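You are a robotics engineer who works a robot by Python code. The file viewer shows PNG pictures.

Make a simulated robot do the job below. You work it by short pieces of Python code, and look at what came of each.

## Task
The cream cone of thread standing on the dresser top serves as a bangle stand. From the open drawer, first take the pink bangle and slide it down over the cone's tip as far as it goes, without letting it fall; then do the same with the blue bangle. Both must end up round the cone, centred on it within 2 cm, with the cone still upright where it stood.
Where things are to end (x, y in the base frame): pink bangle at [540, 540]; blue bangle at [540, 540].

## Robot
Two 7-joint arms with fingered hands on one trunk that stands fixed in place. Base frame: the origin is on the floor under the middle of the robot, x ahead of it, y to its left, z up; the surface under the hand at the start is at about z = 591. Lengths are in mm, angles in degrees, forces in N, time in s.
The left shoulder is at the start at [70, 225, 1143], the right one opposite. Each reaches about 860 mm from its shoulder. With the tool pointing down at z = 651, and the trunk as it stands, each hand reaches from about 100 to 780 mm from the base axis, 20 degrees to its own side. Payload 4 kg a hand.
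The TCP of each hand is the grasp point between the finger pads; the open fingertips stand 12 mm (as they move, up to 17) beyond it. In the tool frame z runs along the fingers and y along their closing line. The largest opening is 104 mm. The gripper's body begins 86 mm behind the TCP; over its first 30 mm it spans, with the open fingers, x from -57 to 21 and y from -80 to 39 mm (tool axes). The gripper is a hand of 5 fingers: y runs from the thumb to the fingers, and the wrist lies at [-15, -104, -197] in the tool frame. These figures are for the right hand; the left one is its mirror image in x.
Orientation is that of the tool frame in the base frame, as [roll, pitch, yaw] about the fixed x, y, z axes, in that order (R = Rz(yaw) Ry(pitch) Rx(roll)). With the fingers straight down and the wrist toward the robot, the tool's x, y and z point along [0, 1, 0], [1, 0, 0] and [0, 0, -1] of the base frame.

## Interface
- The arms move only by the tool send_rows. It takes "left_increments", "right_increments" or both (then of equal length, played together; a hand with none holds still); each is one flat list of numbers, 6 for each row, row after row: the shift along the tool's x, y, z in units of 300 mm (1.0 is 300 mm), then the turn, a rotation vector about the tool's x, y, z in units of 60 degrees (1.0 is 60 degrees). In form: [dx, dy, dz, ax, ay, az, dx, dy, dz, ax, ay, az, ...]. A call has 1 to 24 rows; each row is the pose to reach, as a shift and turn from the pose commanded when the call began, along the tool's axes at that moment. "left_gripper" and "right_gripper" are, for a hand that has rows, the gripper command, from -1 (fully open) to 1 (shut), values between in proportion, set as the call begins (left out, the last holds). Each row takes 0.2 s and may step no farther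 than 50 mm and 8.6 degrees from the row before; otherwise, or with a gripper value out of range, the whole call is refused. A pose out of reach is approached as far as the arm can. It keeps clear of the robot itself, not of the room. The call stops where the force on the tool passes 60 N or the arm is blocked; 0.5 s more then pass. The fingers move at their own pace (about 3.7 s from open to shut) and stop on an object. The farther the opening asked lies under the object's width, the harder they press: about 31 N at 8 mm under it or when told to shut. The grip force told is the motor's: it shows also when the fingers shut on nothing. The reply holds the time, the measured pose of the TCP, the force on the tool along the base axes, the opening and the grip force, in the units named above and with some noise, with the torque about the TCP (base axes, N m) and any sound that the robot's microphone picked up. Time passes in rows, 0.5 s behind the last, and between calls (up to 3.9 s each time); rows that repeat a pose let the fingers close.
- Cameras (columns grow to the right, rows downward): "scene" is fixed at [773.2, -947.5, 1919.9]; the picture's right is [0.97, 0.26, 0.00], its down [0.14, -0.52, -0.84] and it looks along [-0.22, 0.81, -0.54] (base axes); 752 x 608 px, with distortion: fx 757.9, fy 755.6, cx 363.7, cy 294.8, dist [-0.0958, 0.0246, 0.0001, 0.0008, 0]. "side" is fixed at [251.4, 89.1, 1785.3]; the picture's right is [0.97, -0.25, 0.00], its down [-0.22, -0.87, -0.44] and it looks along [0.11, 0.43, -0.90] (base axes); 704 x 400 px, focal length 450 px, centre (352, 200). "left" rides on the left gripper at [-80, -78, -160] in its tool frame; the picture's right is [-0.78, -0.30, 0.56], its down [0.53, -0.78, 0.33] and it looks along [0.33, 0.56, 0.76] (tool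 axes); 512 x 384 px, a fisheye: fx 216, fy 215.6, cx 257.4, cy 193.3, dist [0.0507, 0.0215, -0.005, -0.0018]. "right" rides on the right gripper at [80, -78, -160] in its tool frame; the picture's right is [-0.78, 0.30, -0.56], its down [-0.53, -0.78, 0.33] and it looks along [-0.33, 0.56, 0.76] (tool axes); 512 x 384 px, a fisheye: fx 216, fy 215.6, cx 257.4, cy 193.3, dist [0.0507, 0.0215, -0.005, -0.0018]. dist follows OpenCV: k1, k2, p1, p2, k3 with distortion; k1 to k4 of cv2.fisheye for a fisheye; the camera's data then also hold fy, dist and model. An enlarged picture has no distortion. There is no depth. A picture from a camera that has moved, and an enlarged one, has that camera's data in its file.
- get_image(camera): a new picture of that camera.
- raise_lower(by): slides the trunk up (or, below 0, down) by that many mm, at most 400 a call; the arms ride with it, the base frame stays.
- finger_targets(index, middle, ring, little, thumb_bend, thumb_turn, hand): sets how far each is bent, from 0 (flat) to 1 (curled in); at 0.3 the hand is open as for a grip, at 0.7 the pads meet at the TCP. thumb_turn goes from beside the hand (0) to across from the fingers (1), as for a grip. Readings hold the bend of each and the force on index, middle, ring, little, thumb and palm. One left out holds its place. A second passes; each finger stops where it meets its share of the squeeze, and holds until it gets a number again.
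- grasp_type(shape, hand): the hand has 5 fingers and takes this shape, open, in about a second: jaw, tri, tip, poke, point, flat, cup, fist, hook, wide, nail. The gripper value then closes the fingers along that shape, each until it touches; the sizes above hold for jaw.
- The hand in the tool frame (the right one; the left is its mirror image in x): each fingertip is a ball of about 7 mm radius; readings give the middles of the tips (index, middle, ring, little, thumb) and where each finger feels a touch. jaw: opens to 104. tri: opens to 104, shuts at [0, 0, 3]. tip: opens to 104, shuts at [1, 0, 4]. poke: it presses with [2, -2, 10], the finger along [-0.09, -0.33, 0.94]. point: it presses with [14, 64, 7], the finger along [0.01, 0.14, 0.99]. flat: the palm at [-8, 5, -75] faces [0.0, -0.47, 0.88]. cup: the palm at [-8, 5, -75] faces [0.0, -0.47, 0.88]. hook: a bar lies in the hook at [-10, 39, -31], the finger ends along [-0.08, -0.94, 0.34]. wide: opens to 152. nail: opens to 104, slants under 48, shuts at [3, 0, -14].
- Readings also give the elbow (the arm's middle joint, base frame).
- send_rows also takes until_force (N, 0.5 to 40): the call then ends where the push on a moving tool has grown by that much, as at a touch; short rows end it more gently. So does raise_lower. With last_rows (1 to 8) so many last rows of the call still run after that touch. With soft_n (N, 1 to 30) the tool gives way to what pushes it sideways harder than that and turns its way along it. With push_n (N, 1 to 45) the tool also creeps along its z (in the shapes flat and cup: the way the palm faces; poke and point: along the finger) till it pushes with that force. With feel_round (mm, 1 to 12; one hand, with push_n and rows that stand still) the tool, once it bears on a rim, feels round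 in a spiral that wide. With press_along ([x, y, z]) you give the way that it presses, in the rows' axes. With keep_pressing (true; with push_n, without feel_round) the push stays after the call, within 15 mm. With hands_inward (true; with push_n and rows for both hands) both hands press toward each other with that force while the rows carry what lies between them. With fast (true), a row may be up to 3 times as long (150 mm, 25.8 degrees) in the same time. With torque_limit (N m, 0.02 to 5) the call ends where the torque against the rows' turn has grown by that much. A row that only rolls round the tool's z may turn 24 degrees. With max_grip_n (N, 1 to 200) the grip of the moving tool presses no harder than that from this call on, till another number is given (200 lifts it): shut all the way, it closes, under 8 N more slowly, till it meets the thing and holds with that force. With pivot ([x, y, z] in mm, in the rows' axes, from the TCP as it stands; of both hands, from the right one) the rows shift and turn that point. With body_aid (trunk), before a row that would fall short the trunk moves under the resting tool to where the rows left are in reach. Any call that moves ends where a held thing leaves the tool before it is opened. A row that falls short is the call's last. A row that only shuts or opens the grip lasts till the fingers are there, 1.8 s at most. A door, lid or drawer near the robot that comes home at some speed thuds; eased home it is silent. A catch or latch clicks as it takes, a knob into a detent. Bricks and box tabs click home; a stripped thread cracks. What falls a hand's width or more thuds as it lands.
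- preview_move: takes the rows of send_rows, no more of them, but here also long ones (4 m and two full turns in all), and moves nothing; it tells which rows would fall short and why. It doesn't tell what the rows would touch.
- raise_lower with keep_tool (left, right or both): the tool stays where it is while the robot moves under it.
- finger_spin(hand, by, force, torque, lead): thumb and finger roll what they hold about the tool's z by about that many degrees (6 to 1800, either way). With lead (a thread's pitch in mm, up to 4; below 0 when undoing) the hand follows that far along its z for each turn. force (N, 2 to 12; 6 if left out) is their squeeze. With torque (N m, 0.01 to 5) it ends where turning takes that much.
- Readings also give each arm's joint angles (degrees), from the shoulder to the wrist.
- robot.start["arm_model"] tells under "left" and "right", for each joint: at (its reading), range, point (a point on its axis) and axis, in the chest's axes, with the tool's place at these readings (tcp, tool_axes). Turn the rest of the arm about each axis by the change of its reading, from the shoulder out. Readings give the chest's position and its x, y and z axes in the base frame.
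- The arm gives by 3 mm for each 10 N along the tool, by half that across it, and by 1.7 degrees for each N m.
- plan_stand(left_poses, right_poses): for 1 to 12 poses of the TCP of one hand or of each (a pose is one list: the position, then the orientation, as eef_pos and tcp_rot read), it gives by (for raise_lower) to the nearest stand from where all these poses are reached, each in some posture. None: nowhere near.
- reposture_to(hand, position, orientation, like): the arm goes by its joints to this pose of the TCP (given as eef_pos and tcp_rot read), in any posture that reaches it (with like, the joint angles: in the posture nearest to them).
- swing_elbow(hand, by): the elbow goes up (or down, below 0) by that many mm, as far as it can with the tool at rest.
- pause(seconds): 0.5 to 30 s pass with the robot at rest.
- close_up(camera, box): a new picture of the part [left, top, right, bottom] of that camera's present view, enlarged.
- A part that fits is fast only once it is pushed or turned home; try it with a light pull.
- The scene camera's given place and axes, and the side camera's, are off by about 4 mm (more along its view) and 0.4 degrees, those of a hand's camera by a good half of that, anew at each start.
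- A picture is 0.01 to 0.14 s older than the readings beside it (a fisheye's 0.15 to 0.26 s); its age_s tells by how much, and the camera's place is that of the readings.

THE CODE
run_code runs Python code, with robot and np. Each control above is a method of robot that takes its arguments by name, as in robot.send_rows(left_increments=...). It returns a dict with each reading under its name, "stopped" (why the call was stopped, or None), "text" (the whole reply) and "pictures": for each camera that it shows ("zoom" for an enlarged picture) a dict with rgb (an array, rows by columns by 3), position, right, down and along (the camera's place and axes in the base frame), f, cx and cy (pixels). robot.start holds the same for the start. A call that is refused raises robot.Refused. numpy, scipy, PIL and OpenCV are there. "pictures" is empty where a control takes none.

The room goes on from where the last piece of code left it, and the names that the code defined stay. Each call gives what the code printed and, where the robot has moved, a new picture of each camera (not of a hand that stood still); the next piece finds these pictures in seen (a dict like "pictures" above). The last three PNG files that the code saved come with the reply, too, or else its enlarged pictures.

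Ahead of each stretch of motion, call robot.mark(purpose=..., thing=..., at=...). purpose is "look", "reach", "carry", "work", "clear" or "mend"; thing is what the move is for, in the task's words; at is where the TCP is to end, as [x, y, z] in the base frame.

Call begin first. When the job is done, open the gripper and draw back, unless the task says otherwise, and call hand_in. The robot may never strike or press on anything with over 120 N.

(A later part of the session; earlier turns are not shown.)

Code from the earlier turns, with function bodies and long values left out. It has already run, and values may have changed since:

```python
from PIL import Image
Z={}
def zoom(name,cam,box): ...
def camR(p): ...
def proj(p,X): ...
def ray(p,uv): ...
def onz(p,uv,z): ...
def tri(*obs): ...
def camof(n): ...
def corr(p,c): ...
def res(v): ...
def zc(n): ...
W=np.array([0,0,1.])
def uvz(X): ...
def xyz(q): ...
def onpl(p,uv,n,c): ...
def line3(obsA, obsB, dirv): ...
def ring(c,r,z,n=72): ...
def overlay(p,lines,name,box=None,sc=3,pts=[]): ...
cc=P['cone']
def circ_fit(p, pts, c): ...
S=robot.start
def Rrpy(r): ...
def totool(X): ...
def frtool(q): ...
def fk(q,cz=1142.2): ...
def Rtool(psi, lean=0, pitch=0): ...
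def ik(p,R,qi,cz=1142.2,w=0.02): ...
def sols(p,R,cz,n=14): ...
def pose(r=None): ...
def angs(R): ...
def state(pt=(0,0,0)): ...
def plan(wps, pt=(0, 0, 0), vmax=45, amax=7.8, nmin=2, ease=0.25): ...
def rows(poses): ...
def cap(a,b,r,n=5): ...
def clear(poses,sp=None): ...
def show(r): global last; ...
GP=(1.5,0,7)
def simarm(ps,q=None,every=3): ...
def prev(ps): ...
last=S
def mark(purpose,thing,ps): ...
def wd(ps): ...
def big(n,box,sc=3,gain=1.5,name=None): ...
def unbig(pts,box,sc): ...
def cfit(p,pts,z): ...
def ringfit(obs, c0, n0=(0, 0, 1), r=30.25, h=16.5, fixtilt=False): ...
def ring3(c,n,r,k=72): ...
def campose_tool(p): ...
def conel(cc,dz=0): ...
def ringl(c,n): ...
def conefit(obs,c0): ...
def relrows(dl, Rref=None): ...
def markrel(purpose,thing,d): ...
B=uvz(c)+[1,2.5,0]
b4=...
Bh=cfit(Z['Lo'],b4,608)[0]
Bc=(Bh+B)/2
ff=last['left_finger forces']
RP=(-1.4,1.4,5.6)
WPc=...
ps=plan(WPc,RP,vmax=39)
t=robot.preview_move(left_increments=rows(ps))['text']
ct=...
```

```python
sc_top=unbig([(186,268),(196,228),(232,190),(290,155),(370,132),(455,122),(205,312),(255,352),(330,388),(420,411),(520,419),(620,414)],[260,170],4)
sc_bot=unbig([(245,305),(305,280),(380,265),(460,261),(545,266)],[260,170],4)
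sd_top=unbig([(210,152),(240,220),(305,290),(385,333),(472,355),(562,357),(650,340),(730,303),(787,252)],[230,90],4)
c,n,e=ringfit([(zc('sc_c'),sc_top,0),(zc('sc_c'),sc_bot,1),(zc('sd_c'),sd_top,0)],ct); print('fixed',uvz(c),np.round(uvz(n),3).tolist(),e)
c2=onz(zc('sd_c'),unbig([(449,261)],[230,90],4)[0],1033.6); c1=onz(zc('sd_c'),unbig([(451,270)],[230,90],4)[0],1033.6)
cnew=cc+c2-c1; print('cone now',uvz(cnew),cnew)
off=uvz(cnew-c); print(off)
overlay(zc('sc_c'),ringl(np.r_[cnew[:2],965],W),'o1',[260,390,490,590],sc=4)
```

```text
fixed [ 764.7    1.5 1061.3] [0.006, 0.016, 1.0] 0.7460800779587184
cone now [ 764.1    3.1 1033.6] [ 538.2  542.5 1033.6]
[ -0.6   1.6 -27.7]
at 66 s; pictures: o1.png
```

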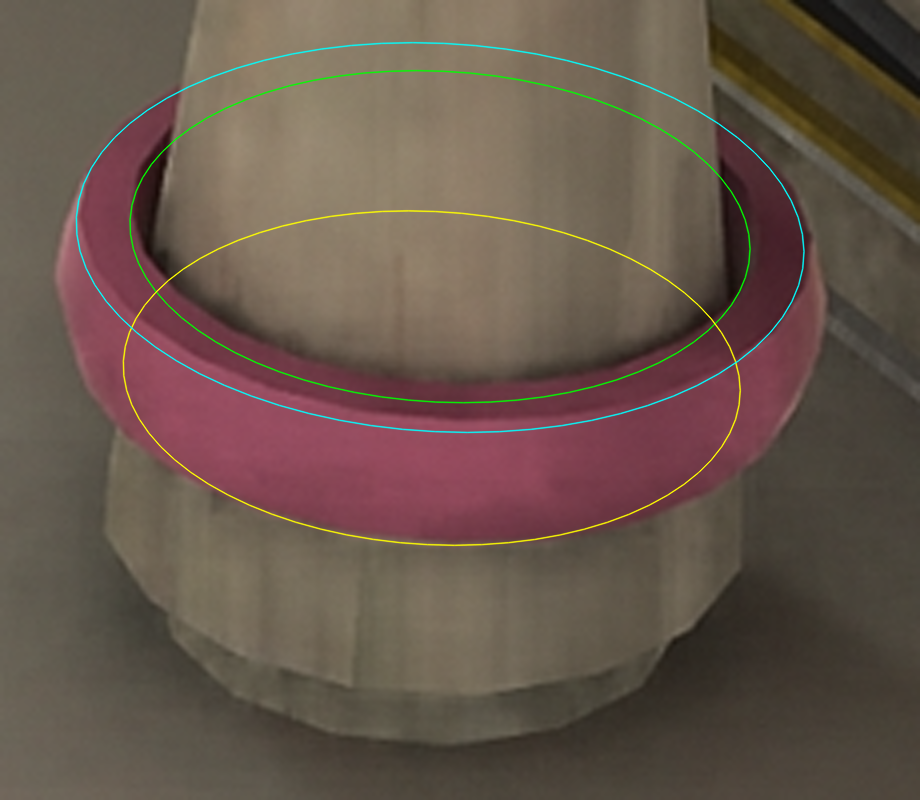

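```python
Rref=Rtool(-30,-25,0.1)
zs=[3+5*i for i in range(14)]+[71.5,74,76]+[76+1.3*i for i in range(1,8)]
dl=[[-0.6*min(1,z/20),1.3*min(1,z/20),-z] for z in zs]
markrel('carry','blue bangle',[-0.6,1.3,-78.5])
show(robot.send_rows(left_increments=relrows(dl,Rref),until_force=2.5))
zoom('Lk','left',[200,160,330,300])
zoom('sc_c','scene',[375,225,500,325])
zoom('sd_c','side',[372,118,489,185])
```

```text
stopped stopped in row 23 (left hand): the force on the tool changed by as much as was asked; the commanded pose now lies on the row's line, as far along as the tool got t 71.3 state [761.7   4.9 978.5 -30.1 -25.    0.2]
time_s: 71.3
left_eef_pos: [535.1, 542.1, 978.5]
left_tcp_rot: [179.8, -25.0, 60.0]
left_contact_force: [0.1, 0.0, 0.8]
left_moment: [-0.03, -0.02, 0.0]
left_gripper_width: 60.3
left_grip_force: 4.7
left_shape: fingers
left_bend: [0.46, 0.45, 0.35, 0.36, 0.44, 0.98]
left_finger forces: [2.6, 2.0, 0.0, 0.0, 4.5, 0.1]
left_fingertips: [[-6.9, 37.2, 4.8], [10.2, 39.1, 4.1], [28.1, 52.7, 0.5], [43.8, 52.2, -16.7], [-1.7, -37.6, 3.8]]
left_touch: [[-5.5, 32.4, 5.9], [11.6, 34.8, 4.7], -, -, [-2.5, -31.7, 3.1]]
left_joint angles: [44.6, 82.8, -64.2, 90.2, 75.1, -27.4, -24.9]
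left_elbow: [115.7, 550.4, 1267.4]
left joints allow a turn about the tool's z of: [160.0, 0.0]
trunk travel left (down, up): [-798.0, 142.0]
chest position: [-1.0, 0.4, 1304.1]
stopped in row 23 (left hand): the force on the tool changed by as much as was asked; the commanded pose now lies on the row's line, as far along as the tool got
elbow uvz [ 471.   307.4 1267.4]
Lk {'position': array([ 396.8,  459.8, 1088.2]), 'right': array([-0.5, -0.3, -0.8]), 'down': array([-0.4,  0.9, -0.1]), 'along': array([ 0.8,  0.3, -0.5]), 'f': 720.2, 'cx': 226.3, 'cy': 115.7, 'age_s': 0.184, 'rgb': (512, 512, 3)}
sc_c {'position': array([ 773.2, -947.5, 1919.9]), 'right': array([1. , 0.3, 0. ]), 'down': array([ 0.1, -0.5, -0.8]), 'along': array([-0.2,  0.8, -0.5]), 'f': 4543.9, 'cx': -68.0, 'cy': 422.0, 'age_s': 0.046, 'rgb': (605, 752, 3)}
sd_c {'position': array([ 251.4,   89.1, 1785.3]), 'right': array([ 1. , -0.2,  0. ]), 'down': array([-0.2, -0.9, -0.4]), 'along': array([ 0.1,  0.4, -0.9]), 'f': 2683.5, 'cx': -116.7, 'cy': 489.6, 'age_s': 0.045, 'rgb': (400, 704, 3)}
at 71 s; pictures: scene, left, side, Lk.png, sc_c.png, sd_c.png
```

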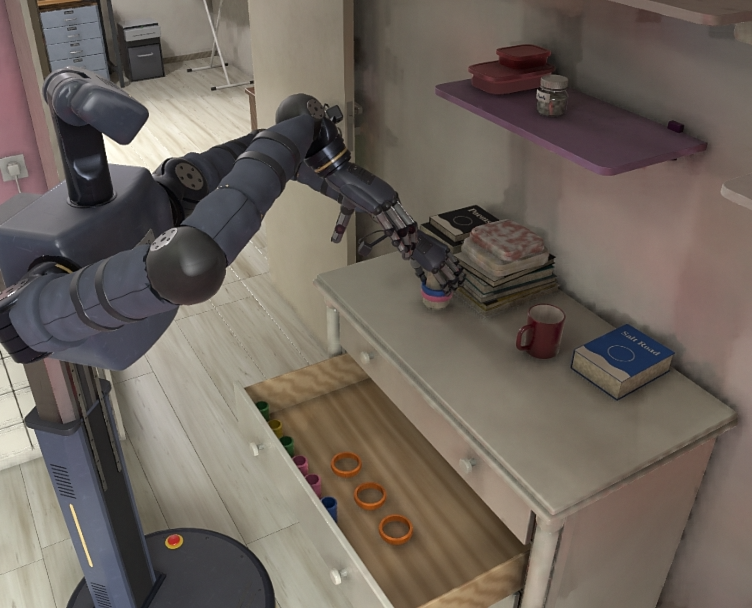

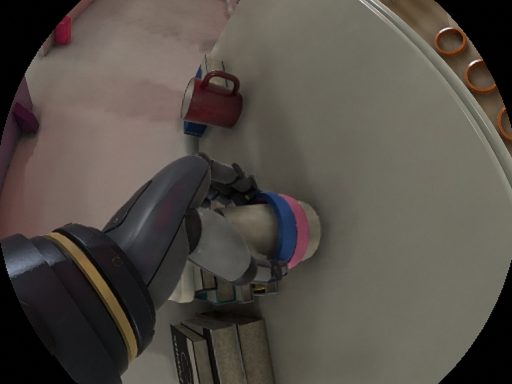

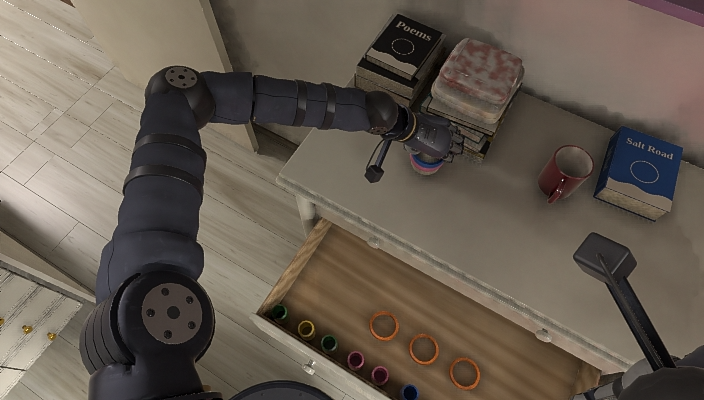

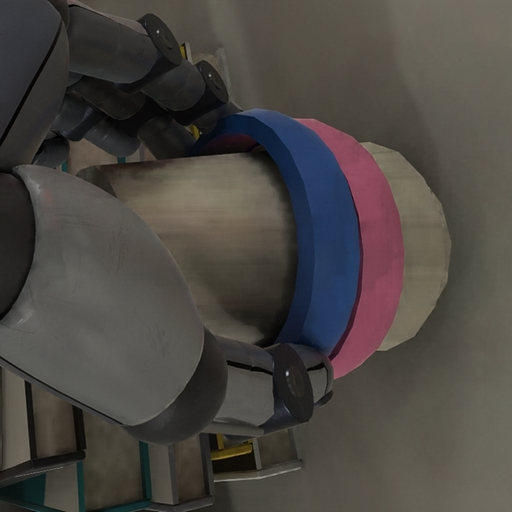

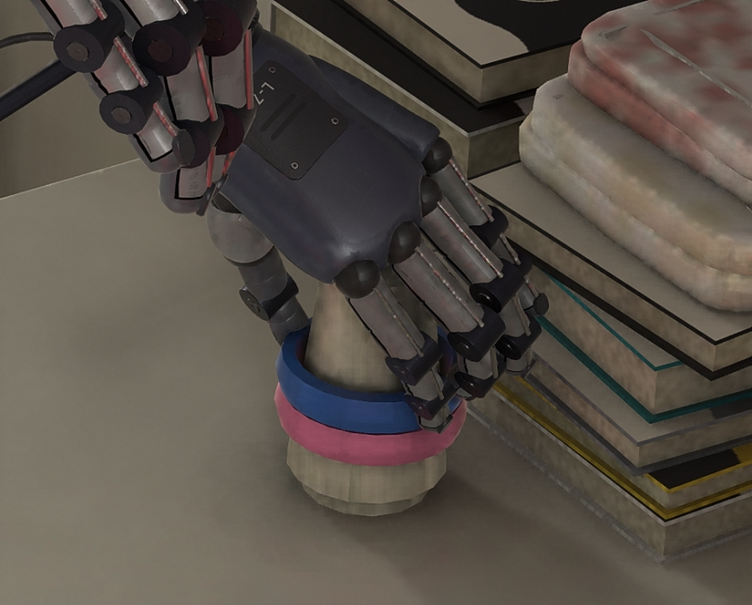

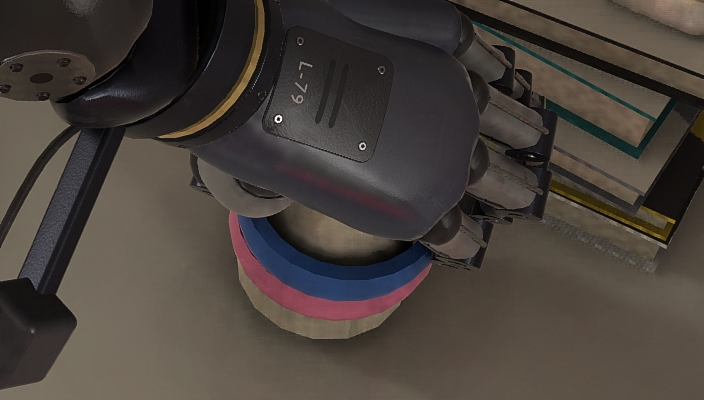

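```python
dl=[[0,0,0],[0,0,0.5],[0,0,3],[0,0,10],[0,0,24],[0,0,44],[0,0,68],[-5,0,92],[-22,2,114],[-50,5,132],[-84,9,144],[-116,13,152],[-142,16,157],[-158,18,159],[-164,19,160]]
markrel('clear','blue bangle',dl[-1])
show(robot.finger_targets(hand='left',index=0.3,middle=0.3,thumb_bend=0.3))
t=robot.preview_move(left_increments=relrows(dl,Rref))['text']; print(t)
if max(last['left_finger forces'])<0.4 and t.startswith('every'):
    show(robot.send_rows(left_increments=relrows(dl,Rref),left_gripper=-1))
zoom('Lk','left',[215,140,345,270])
zoom('sc_c','scene',[375,225,500,325])
zoom('sd_c','side',[372,118,489,185])
```

```text
stopped None t 72.6 state [762.8   4.2 977.8 -30.1 -25.    0.2]
time_s: 72.6
left_eef_pos: [536.4, 542.4, 977.8]
left_tcp_rot: [179.8, -25.0, 60.0]
left_contact_force: [0.1, -0.1, 0.0]
left_mean force: [0.25, -0.12, 0.54]
left_moment: [0.01, 0.02, -0.01]
left_gripper_width: 90.3
left_grip_force: 0.1
left_shape: fingers
left_bend: [0.38, 0.31, 0.35, 0.36, 0.31, 0.99]
left_finger forces: [0.0, 0.0, 0.1, 0.0, 0.0, 0.0]
left_fingertips: [[-5.8, 47.5, 5.2], [12.6, 57.6, 3.8], [28.1, 52.7, 0.5], [43.8, 52.2, -16.7], [2.1, -57.7, 2.1]]
left_joint angles: [44.5, 82.7, -64.2, 90.1, 75.1, -27.4, -24.9]
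left_elbow: [115.7, 550.4, 1267.4]
trunk travel left (down, up): [-798.0, 142.0]
chest position: [-0.8, 0.6, 1304.1]
elbow uvz [ 471.   307.4 1267.4]
every row is in reach
left fingertips at the last pose, as now bent (base frame): [[445.0, 413.0, 1131.0], [462.0, 421.0, 1139.0], [464.0, 435.0, 1150.0], [467.0, 441.0, 1171.0], [357.0, 470.0, 1136.0]]
stopped None t 76.1 state [ 595.2   22.8 1136.6  -30.1  -25.1    0.2]
time_s: 76.1
left_eef_pos: [404.8, 437.0, 1136.6]
left_tcp_rot: [179.8, -25.1, 60.0]
left_contact_force: [-0.7, 0.9, 0.9]
left_moment: [0.02, 0.0, 0.01]
left_gripper_width: 102.7
left_grip_force: 0.0
left_shape: jaw
left_bend: [0.31, 0.3, 0.3, 0.3, 0.3, 0.97]
left_finger forces: [0.0, 0.0, 0.0, 0.0, 0.0, 0.0]
left_fingertips: [[-5.2, 57.3, 2.6], [10.3, 58.7, 3.0], [28.1, 59.0, 0.2], [43.2, 56.1, -19.0], [-0.7, -59.4, 1.3]]
left_joint angles: [54.9, 110.9, -58.7, 132.8, 72.7, -41.9, -1.3]
left_elbow: [-5.4, 537.2, 1369.9]
left joints allow a turn about the tool's z of: [200.0, -40.0]
trunk travel left (down, up): [-798.0, 142.0]
chest position: [-0.9, 0.5, 1303.7]
elbow uvz [ 376.   383.7 1369.9]
Lk {'position': array([ 265.2,  356.1, 1247.4]), 'right': array([-0.5, -0.3, -0.8]), 'down': array([-0.4,  0.9, -0.1]), 'along': array([ 0.8,  0.3, -0.5]), 'f': 785.6, 'cx': 163.2, 'cy': 207.4, 'age_s': 0.178, 'rgb': (512, 512, 3)}
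sc_c {'position': array([ 773.2, -947.5, 1919.9]), 'right': array([1. , 0.3, 0. ]), 'down': array([ 0.1, -0.5, -0.8]), 'along': array([-0.2,  0.8, -0.5]), 'f': 4543.9, 'cx': -68.0, 'cy': 422.0, 'age_s': 0.041, 'rgb': (605, 752, 3)}
sd_c {'position': array([ 251.4,   89.1, 1785.3]), 'right': array([ 1. , -0.2,  0. ]), 'down': array([-0.2, -0.9, -0.4]), 'along': array([ 0.1,  0.4, -0.9]), 'f': 2683.5, 'cx': -116.7, 'cy': 489.6, 'age_s': 0.039, 'rgb': (400, 704, 3)}
at 76 s; pictures: scene, left, side, Lk.png, sc_c.png, sd_c.png
```

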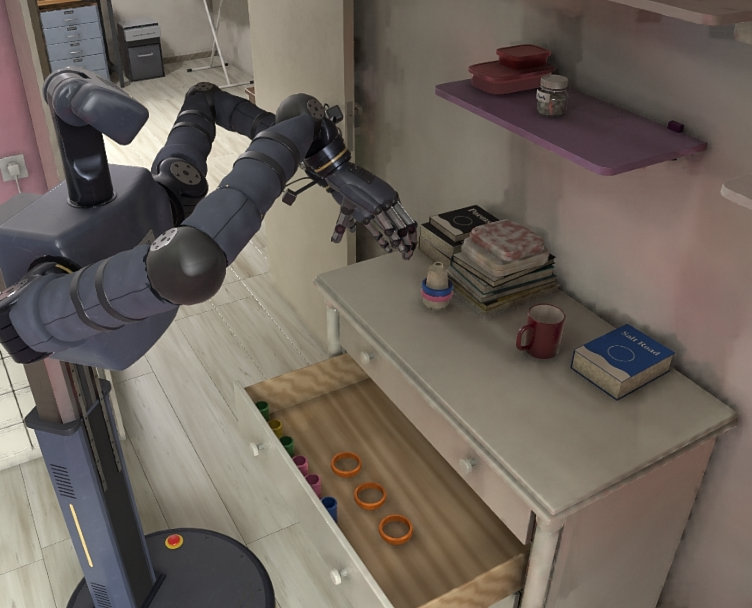

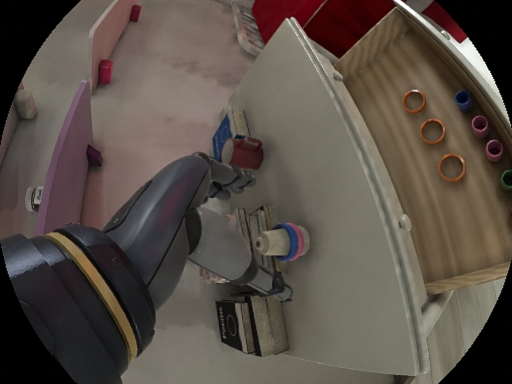

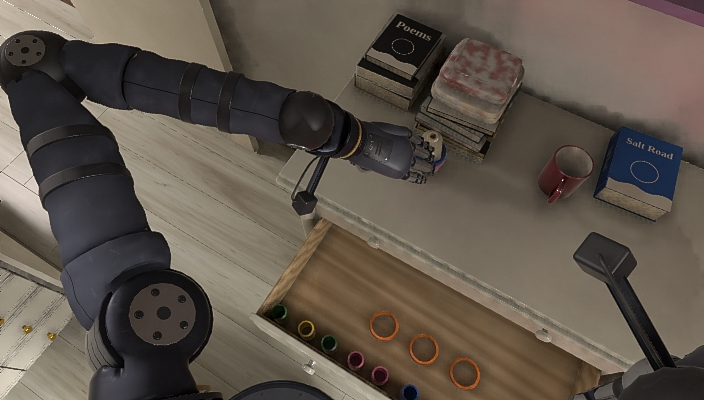

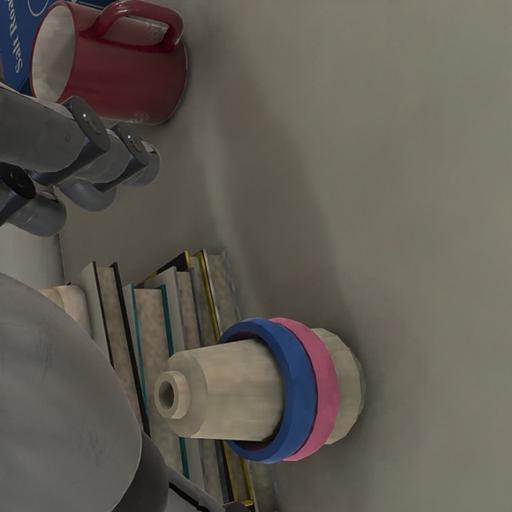

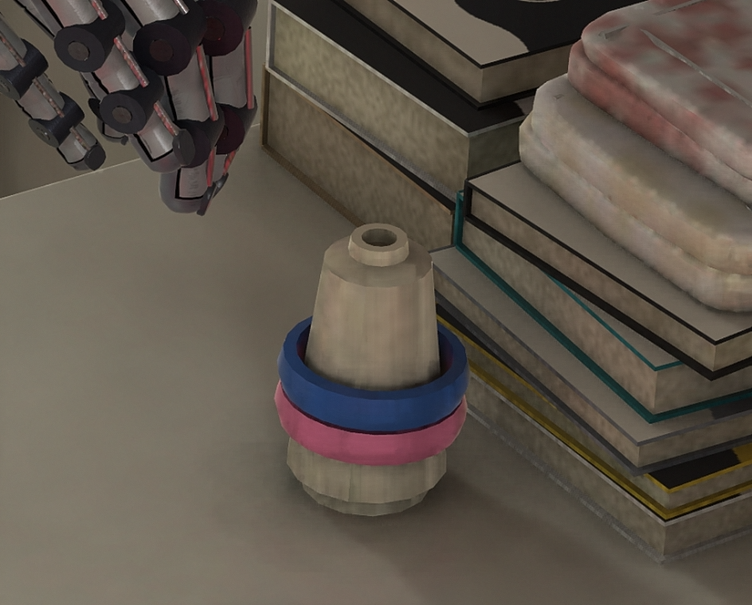

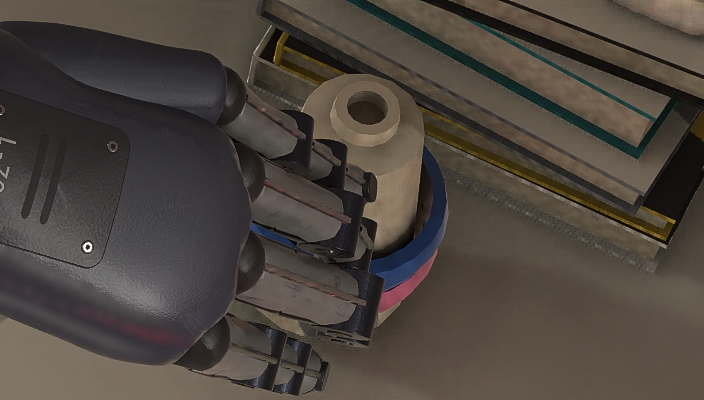

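```python
print('cone tip',tri((zc('sc_c'),(378.5,237)),(zc('sd_c'),(366,108))),'start',cc)
print('blue',xyz(cfit(zc('sc_c'),[(298,345),(304,363),(325,379),(350,388),(378,391),(405,389),(430,380),(446,368),(451,353)],983)[0]))
print('pink',xyz(cfit(zc('sc_c'),[(281,392),(296,411),(325,426),(360,433),(395,433),(430,424),(455,408)],966.5)[0]))
a=S['pictures']['scene']['rgb'][190:608,230:752]; b=seen['scene']['rgb'][190:608,230:752]
Image.fromarray(np.hstack([a,b])).save('cmp.png')
```

```text
cone tip (array([ 538. ,  542.5, 1033.3]), [0.2, 0.2]) start [ 538.   541.4 1033.6]
blue [539.2 541.7 983. ]
pink [538.1 542.8 966.5]
at 76 s; pictures: cmp.png
```

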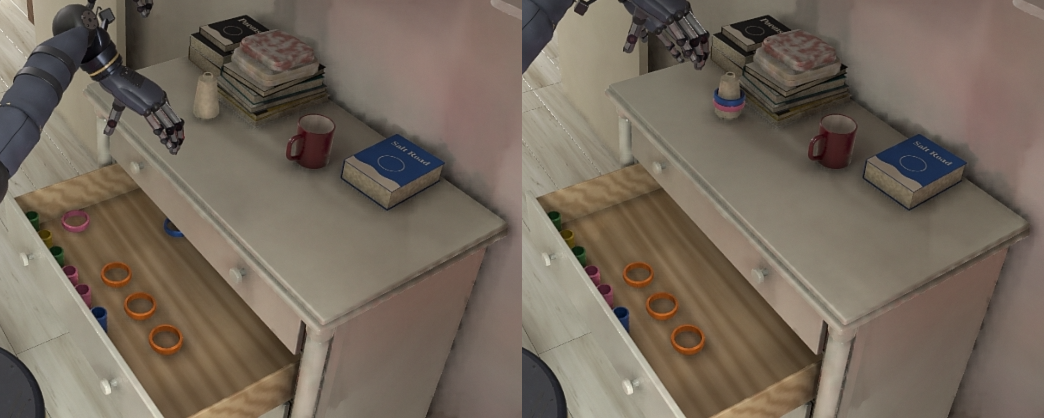

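Request:
hand_in()

```text
Handed in.
```

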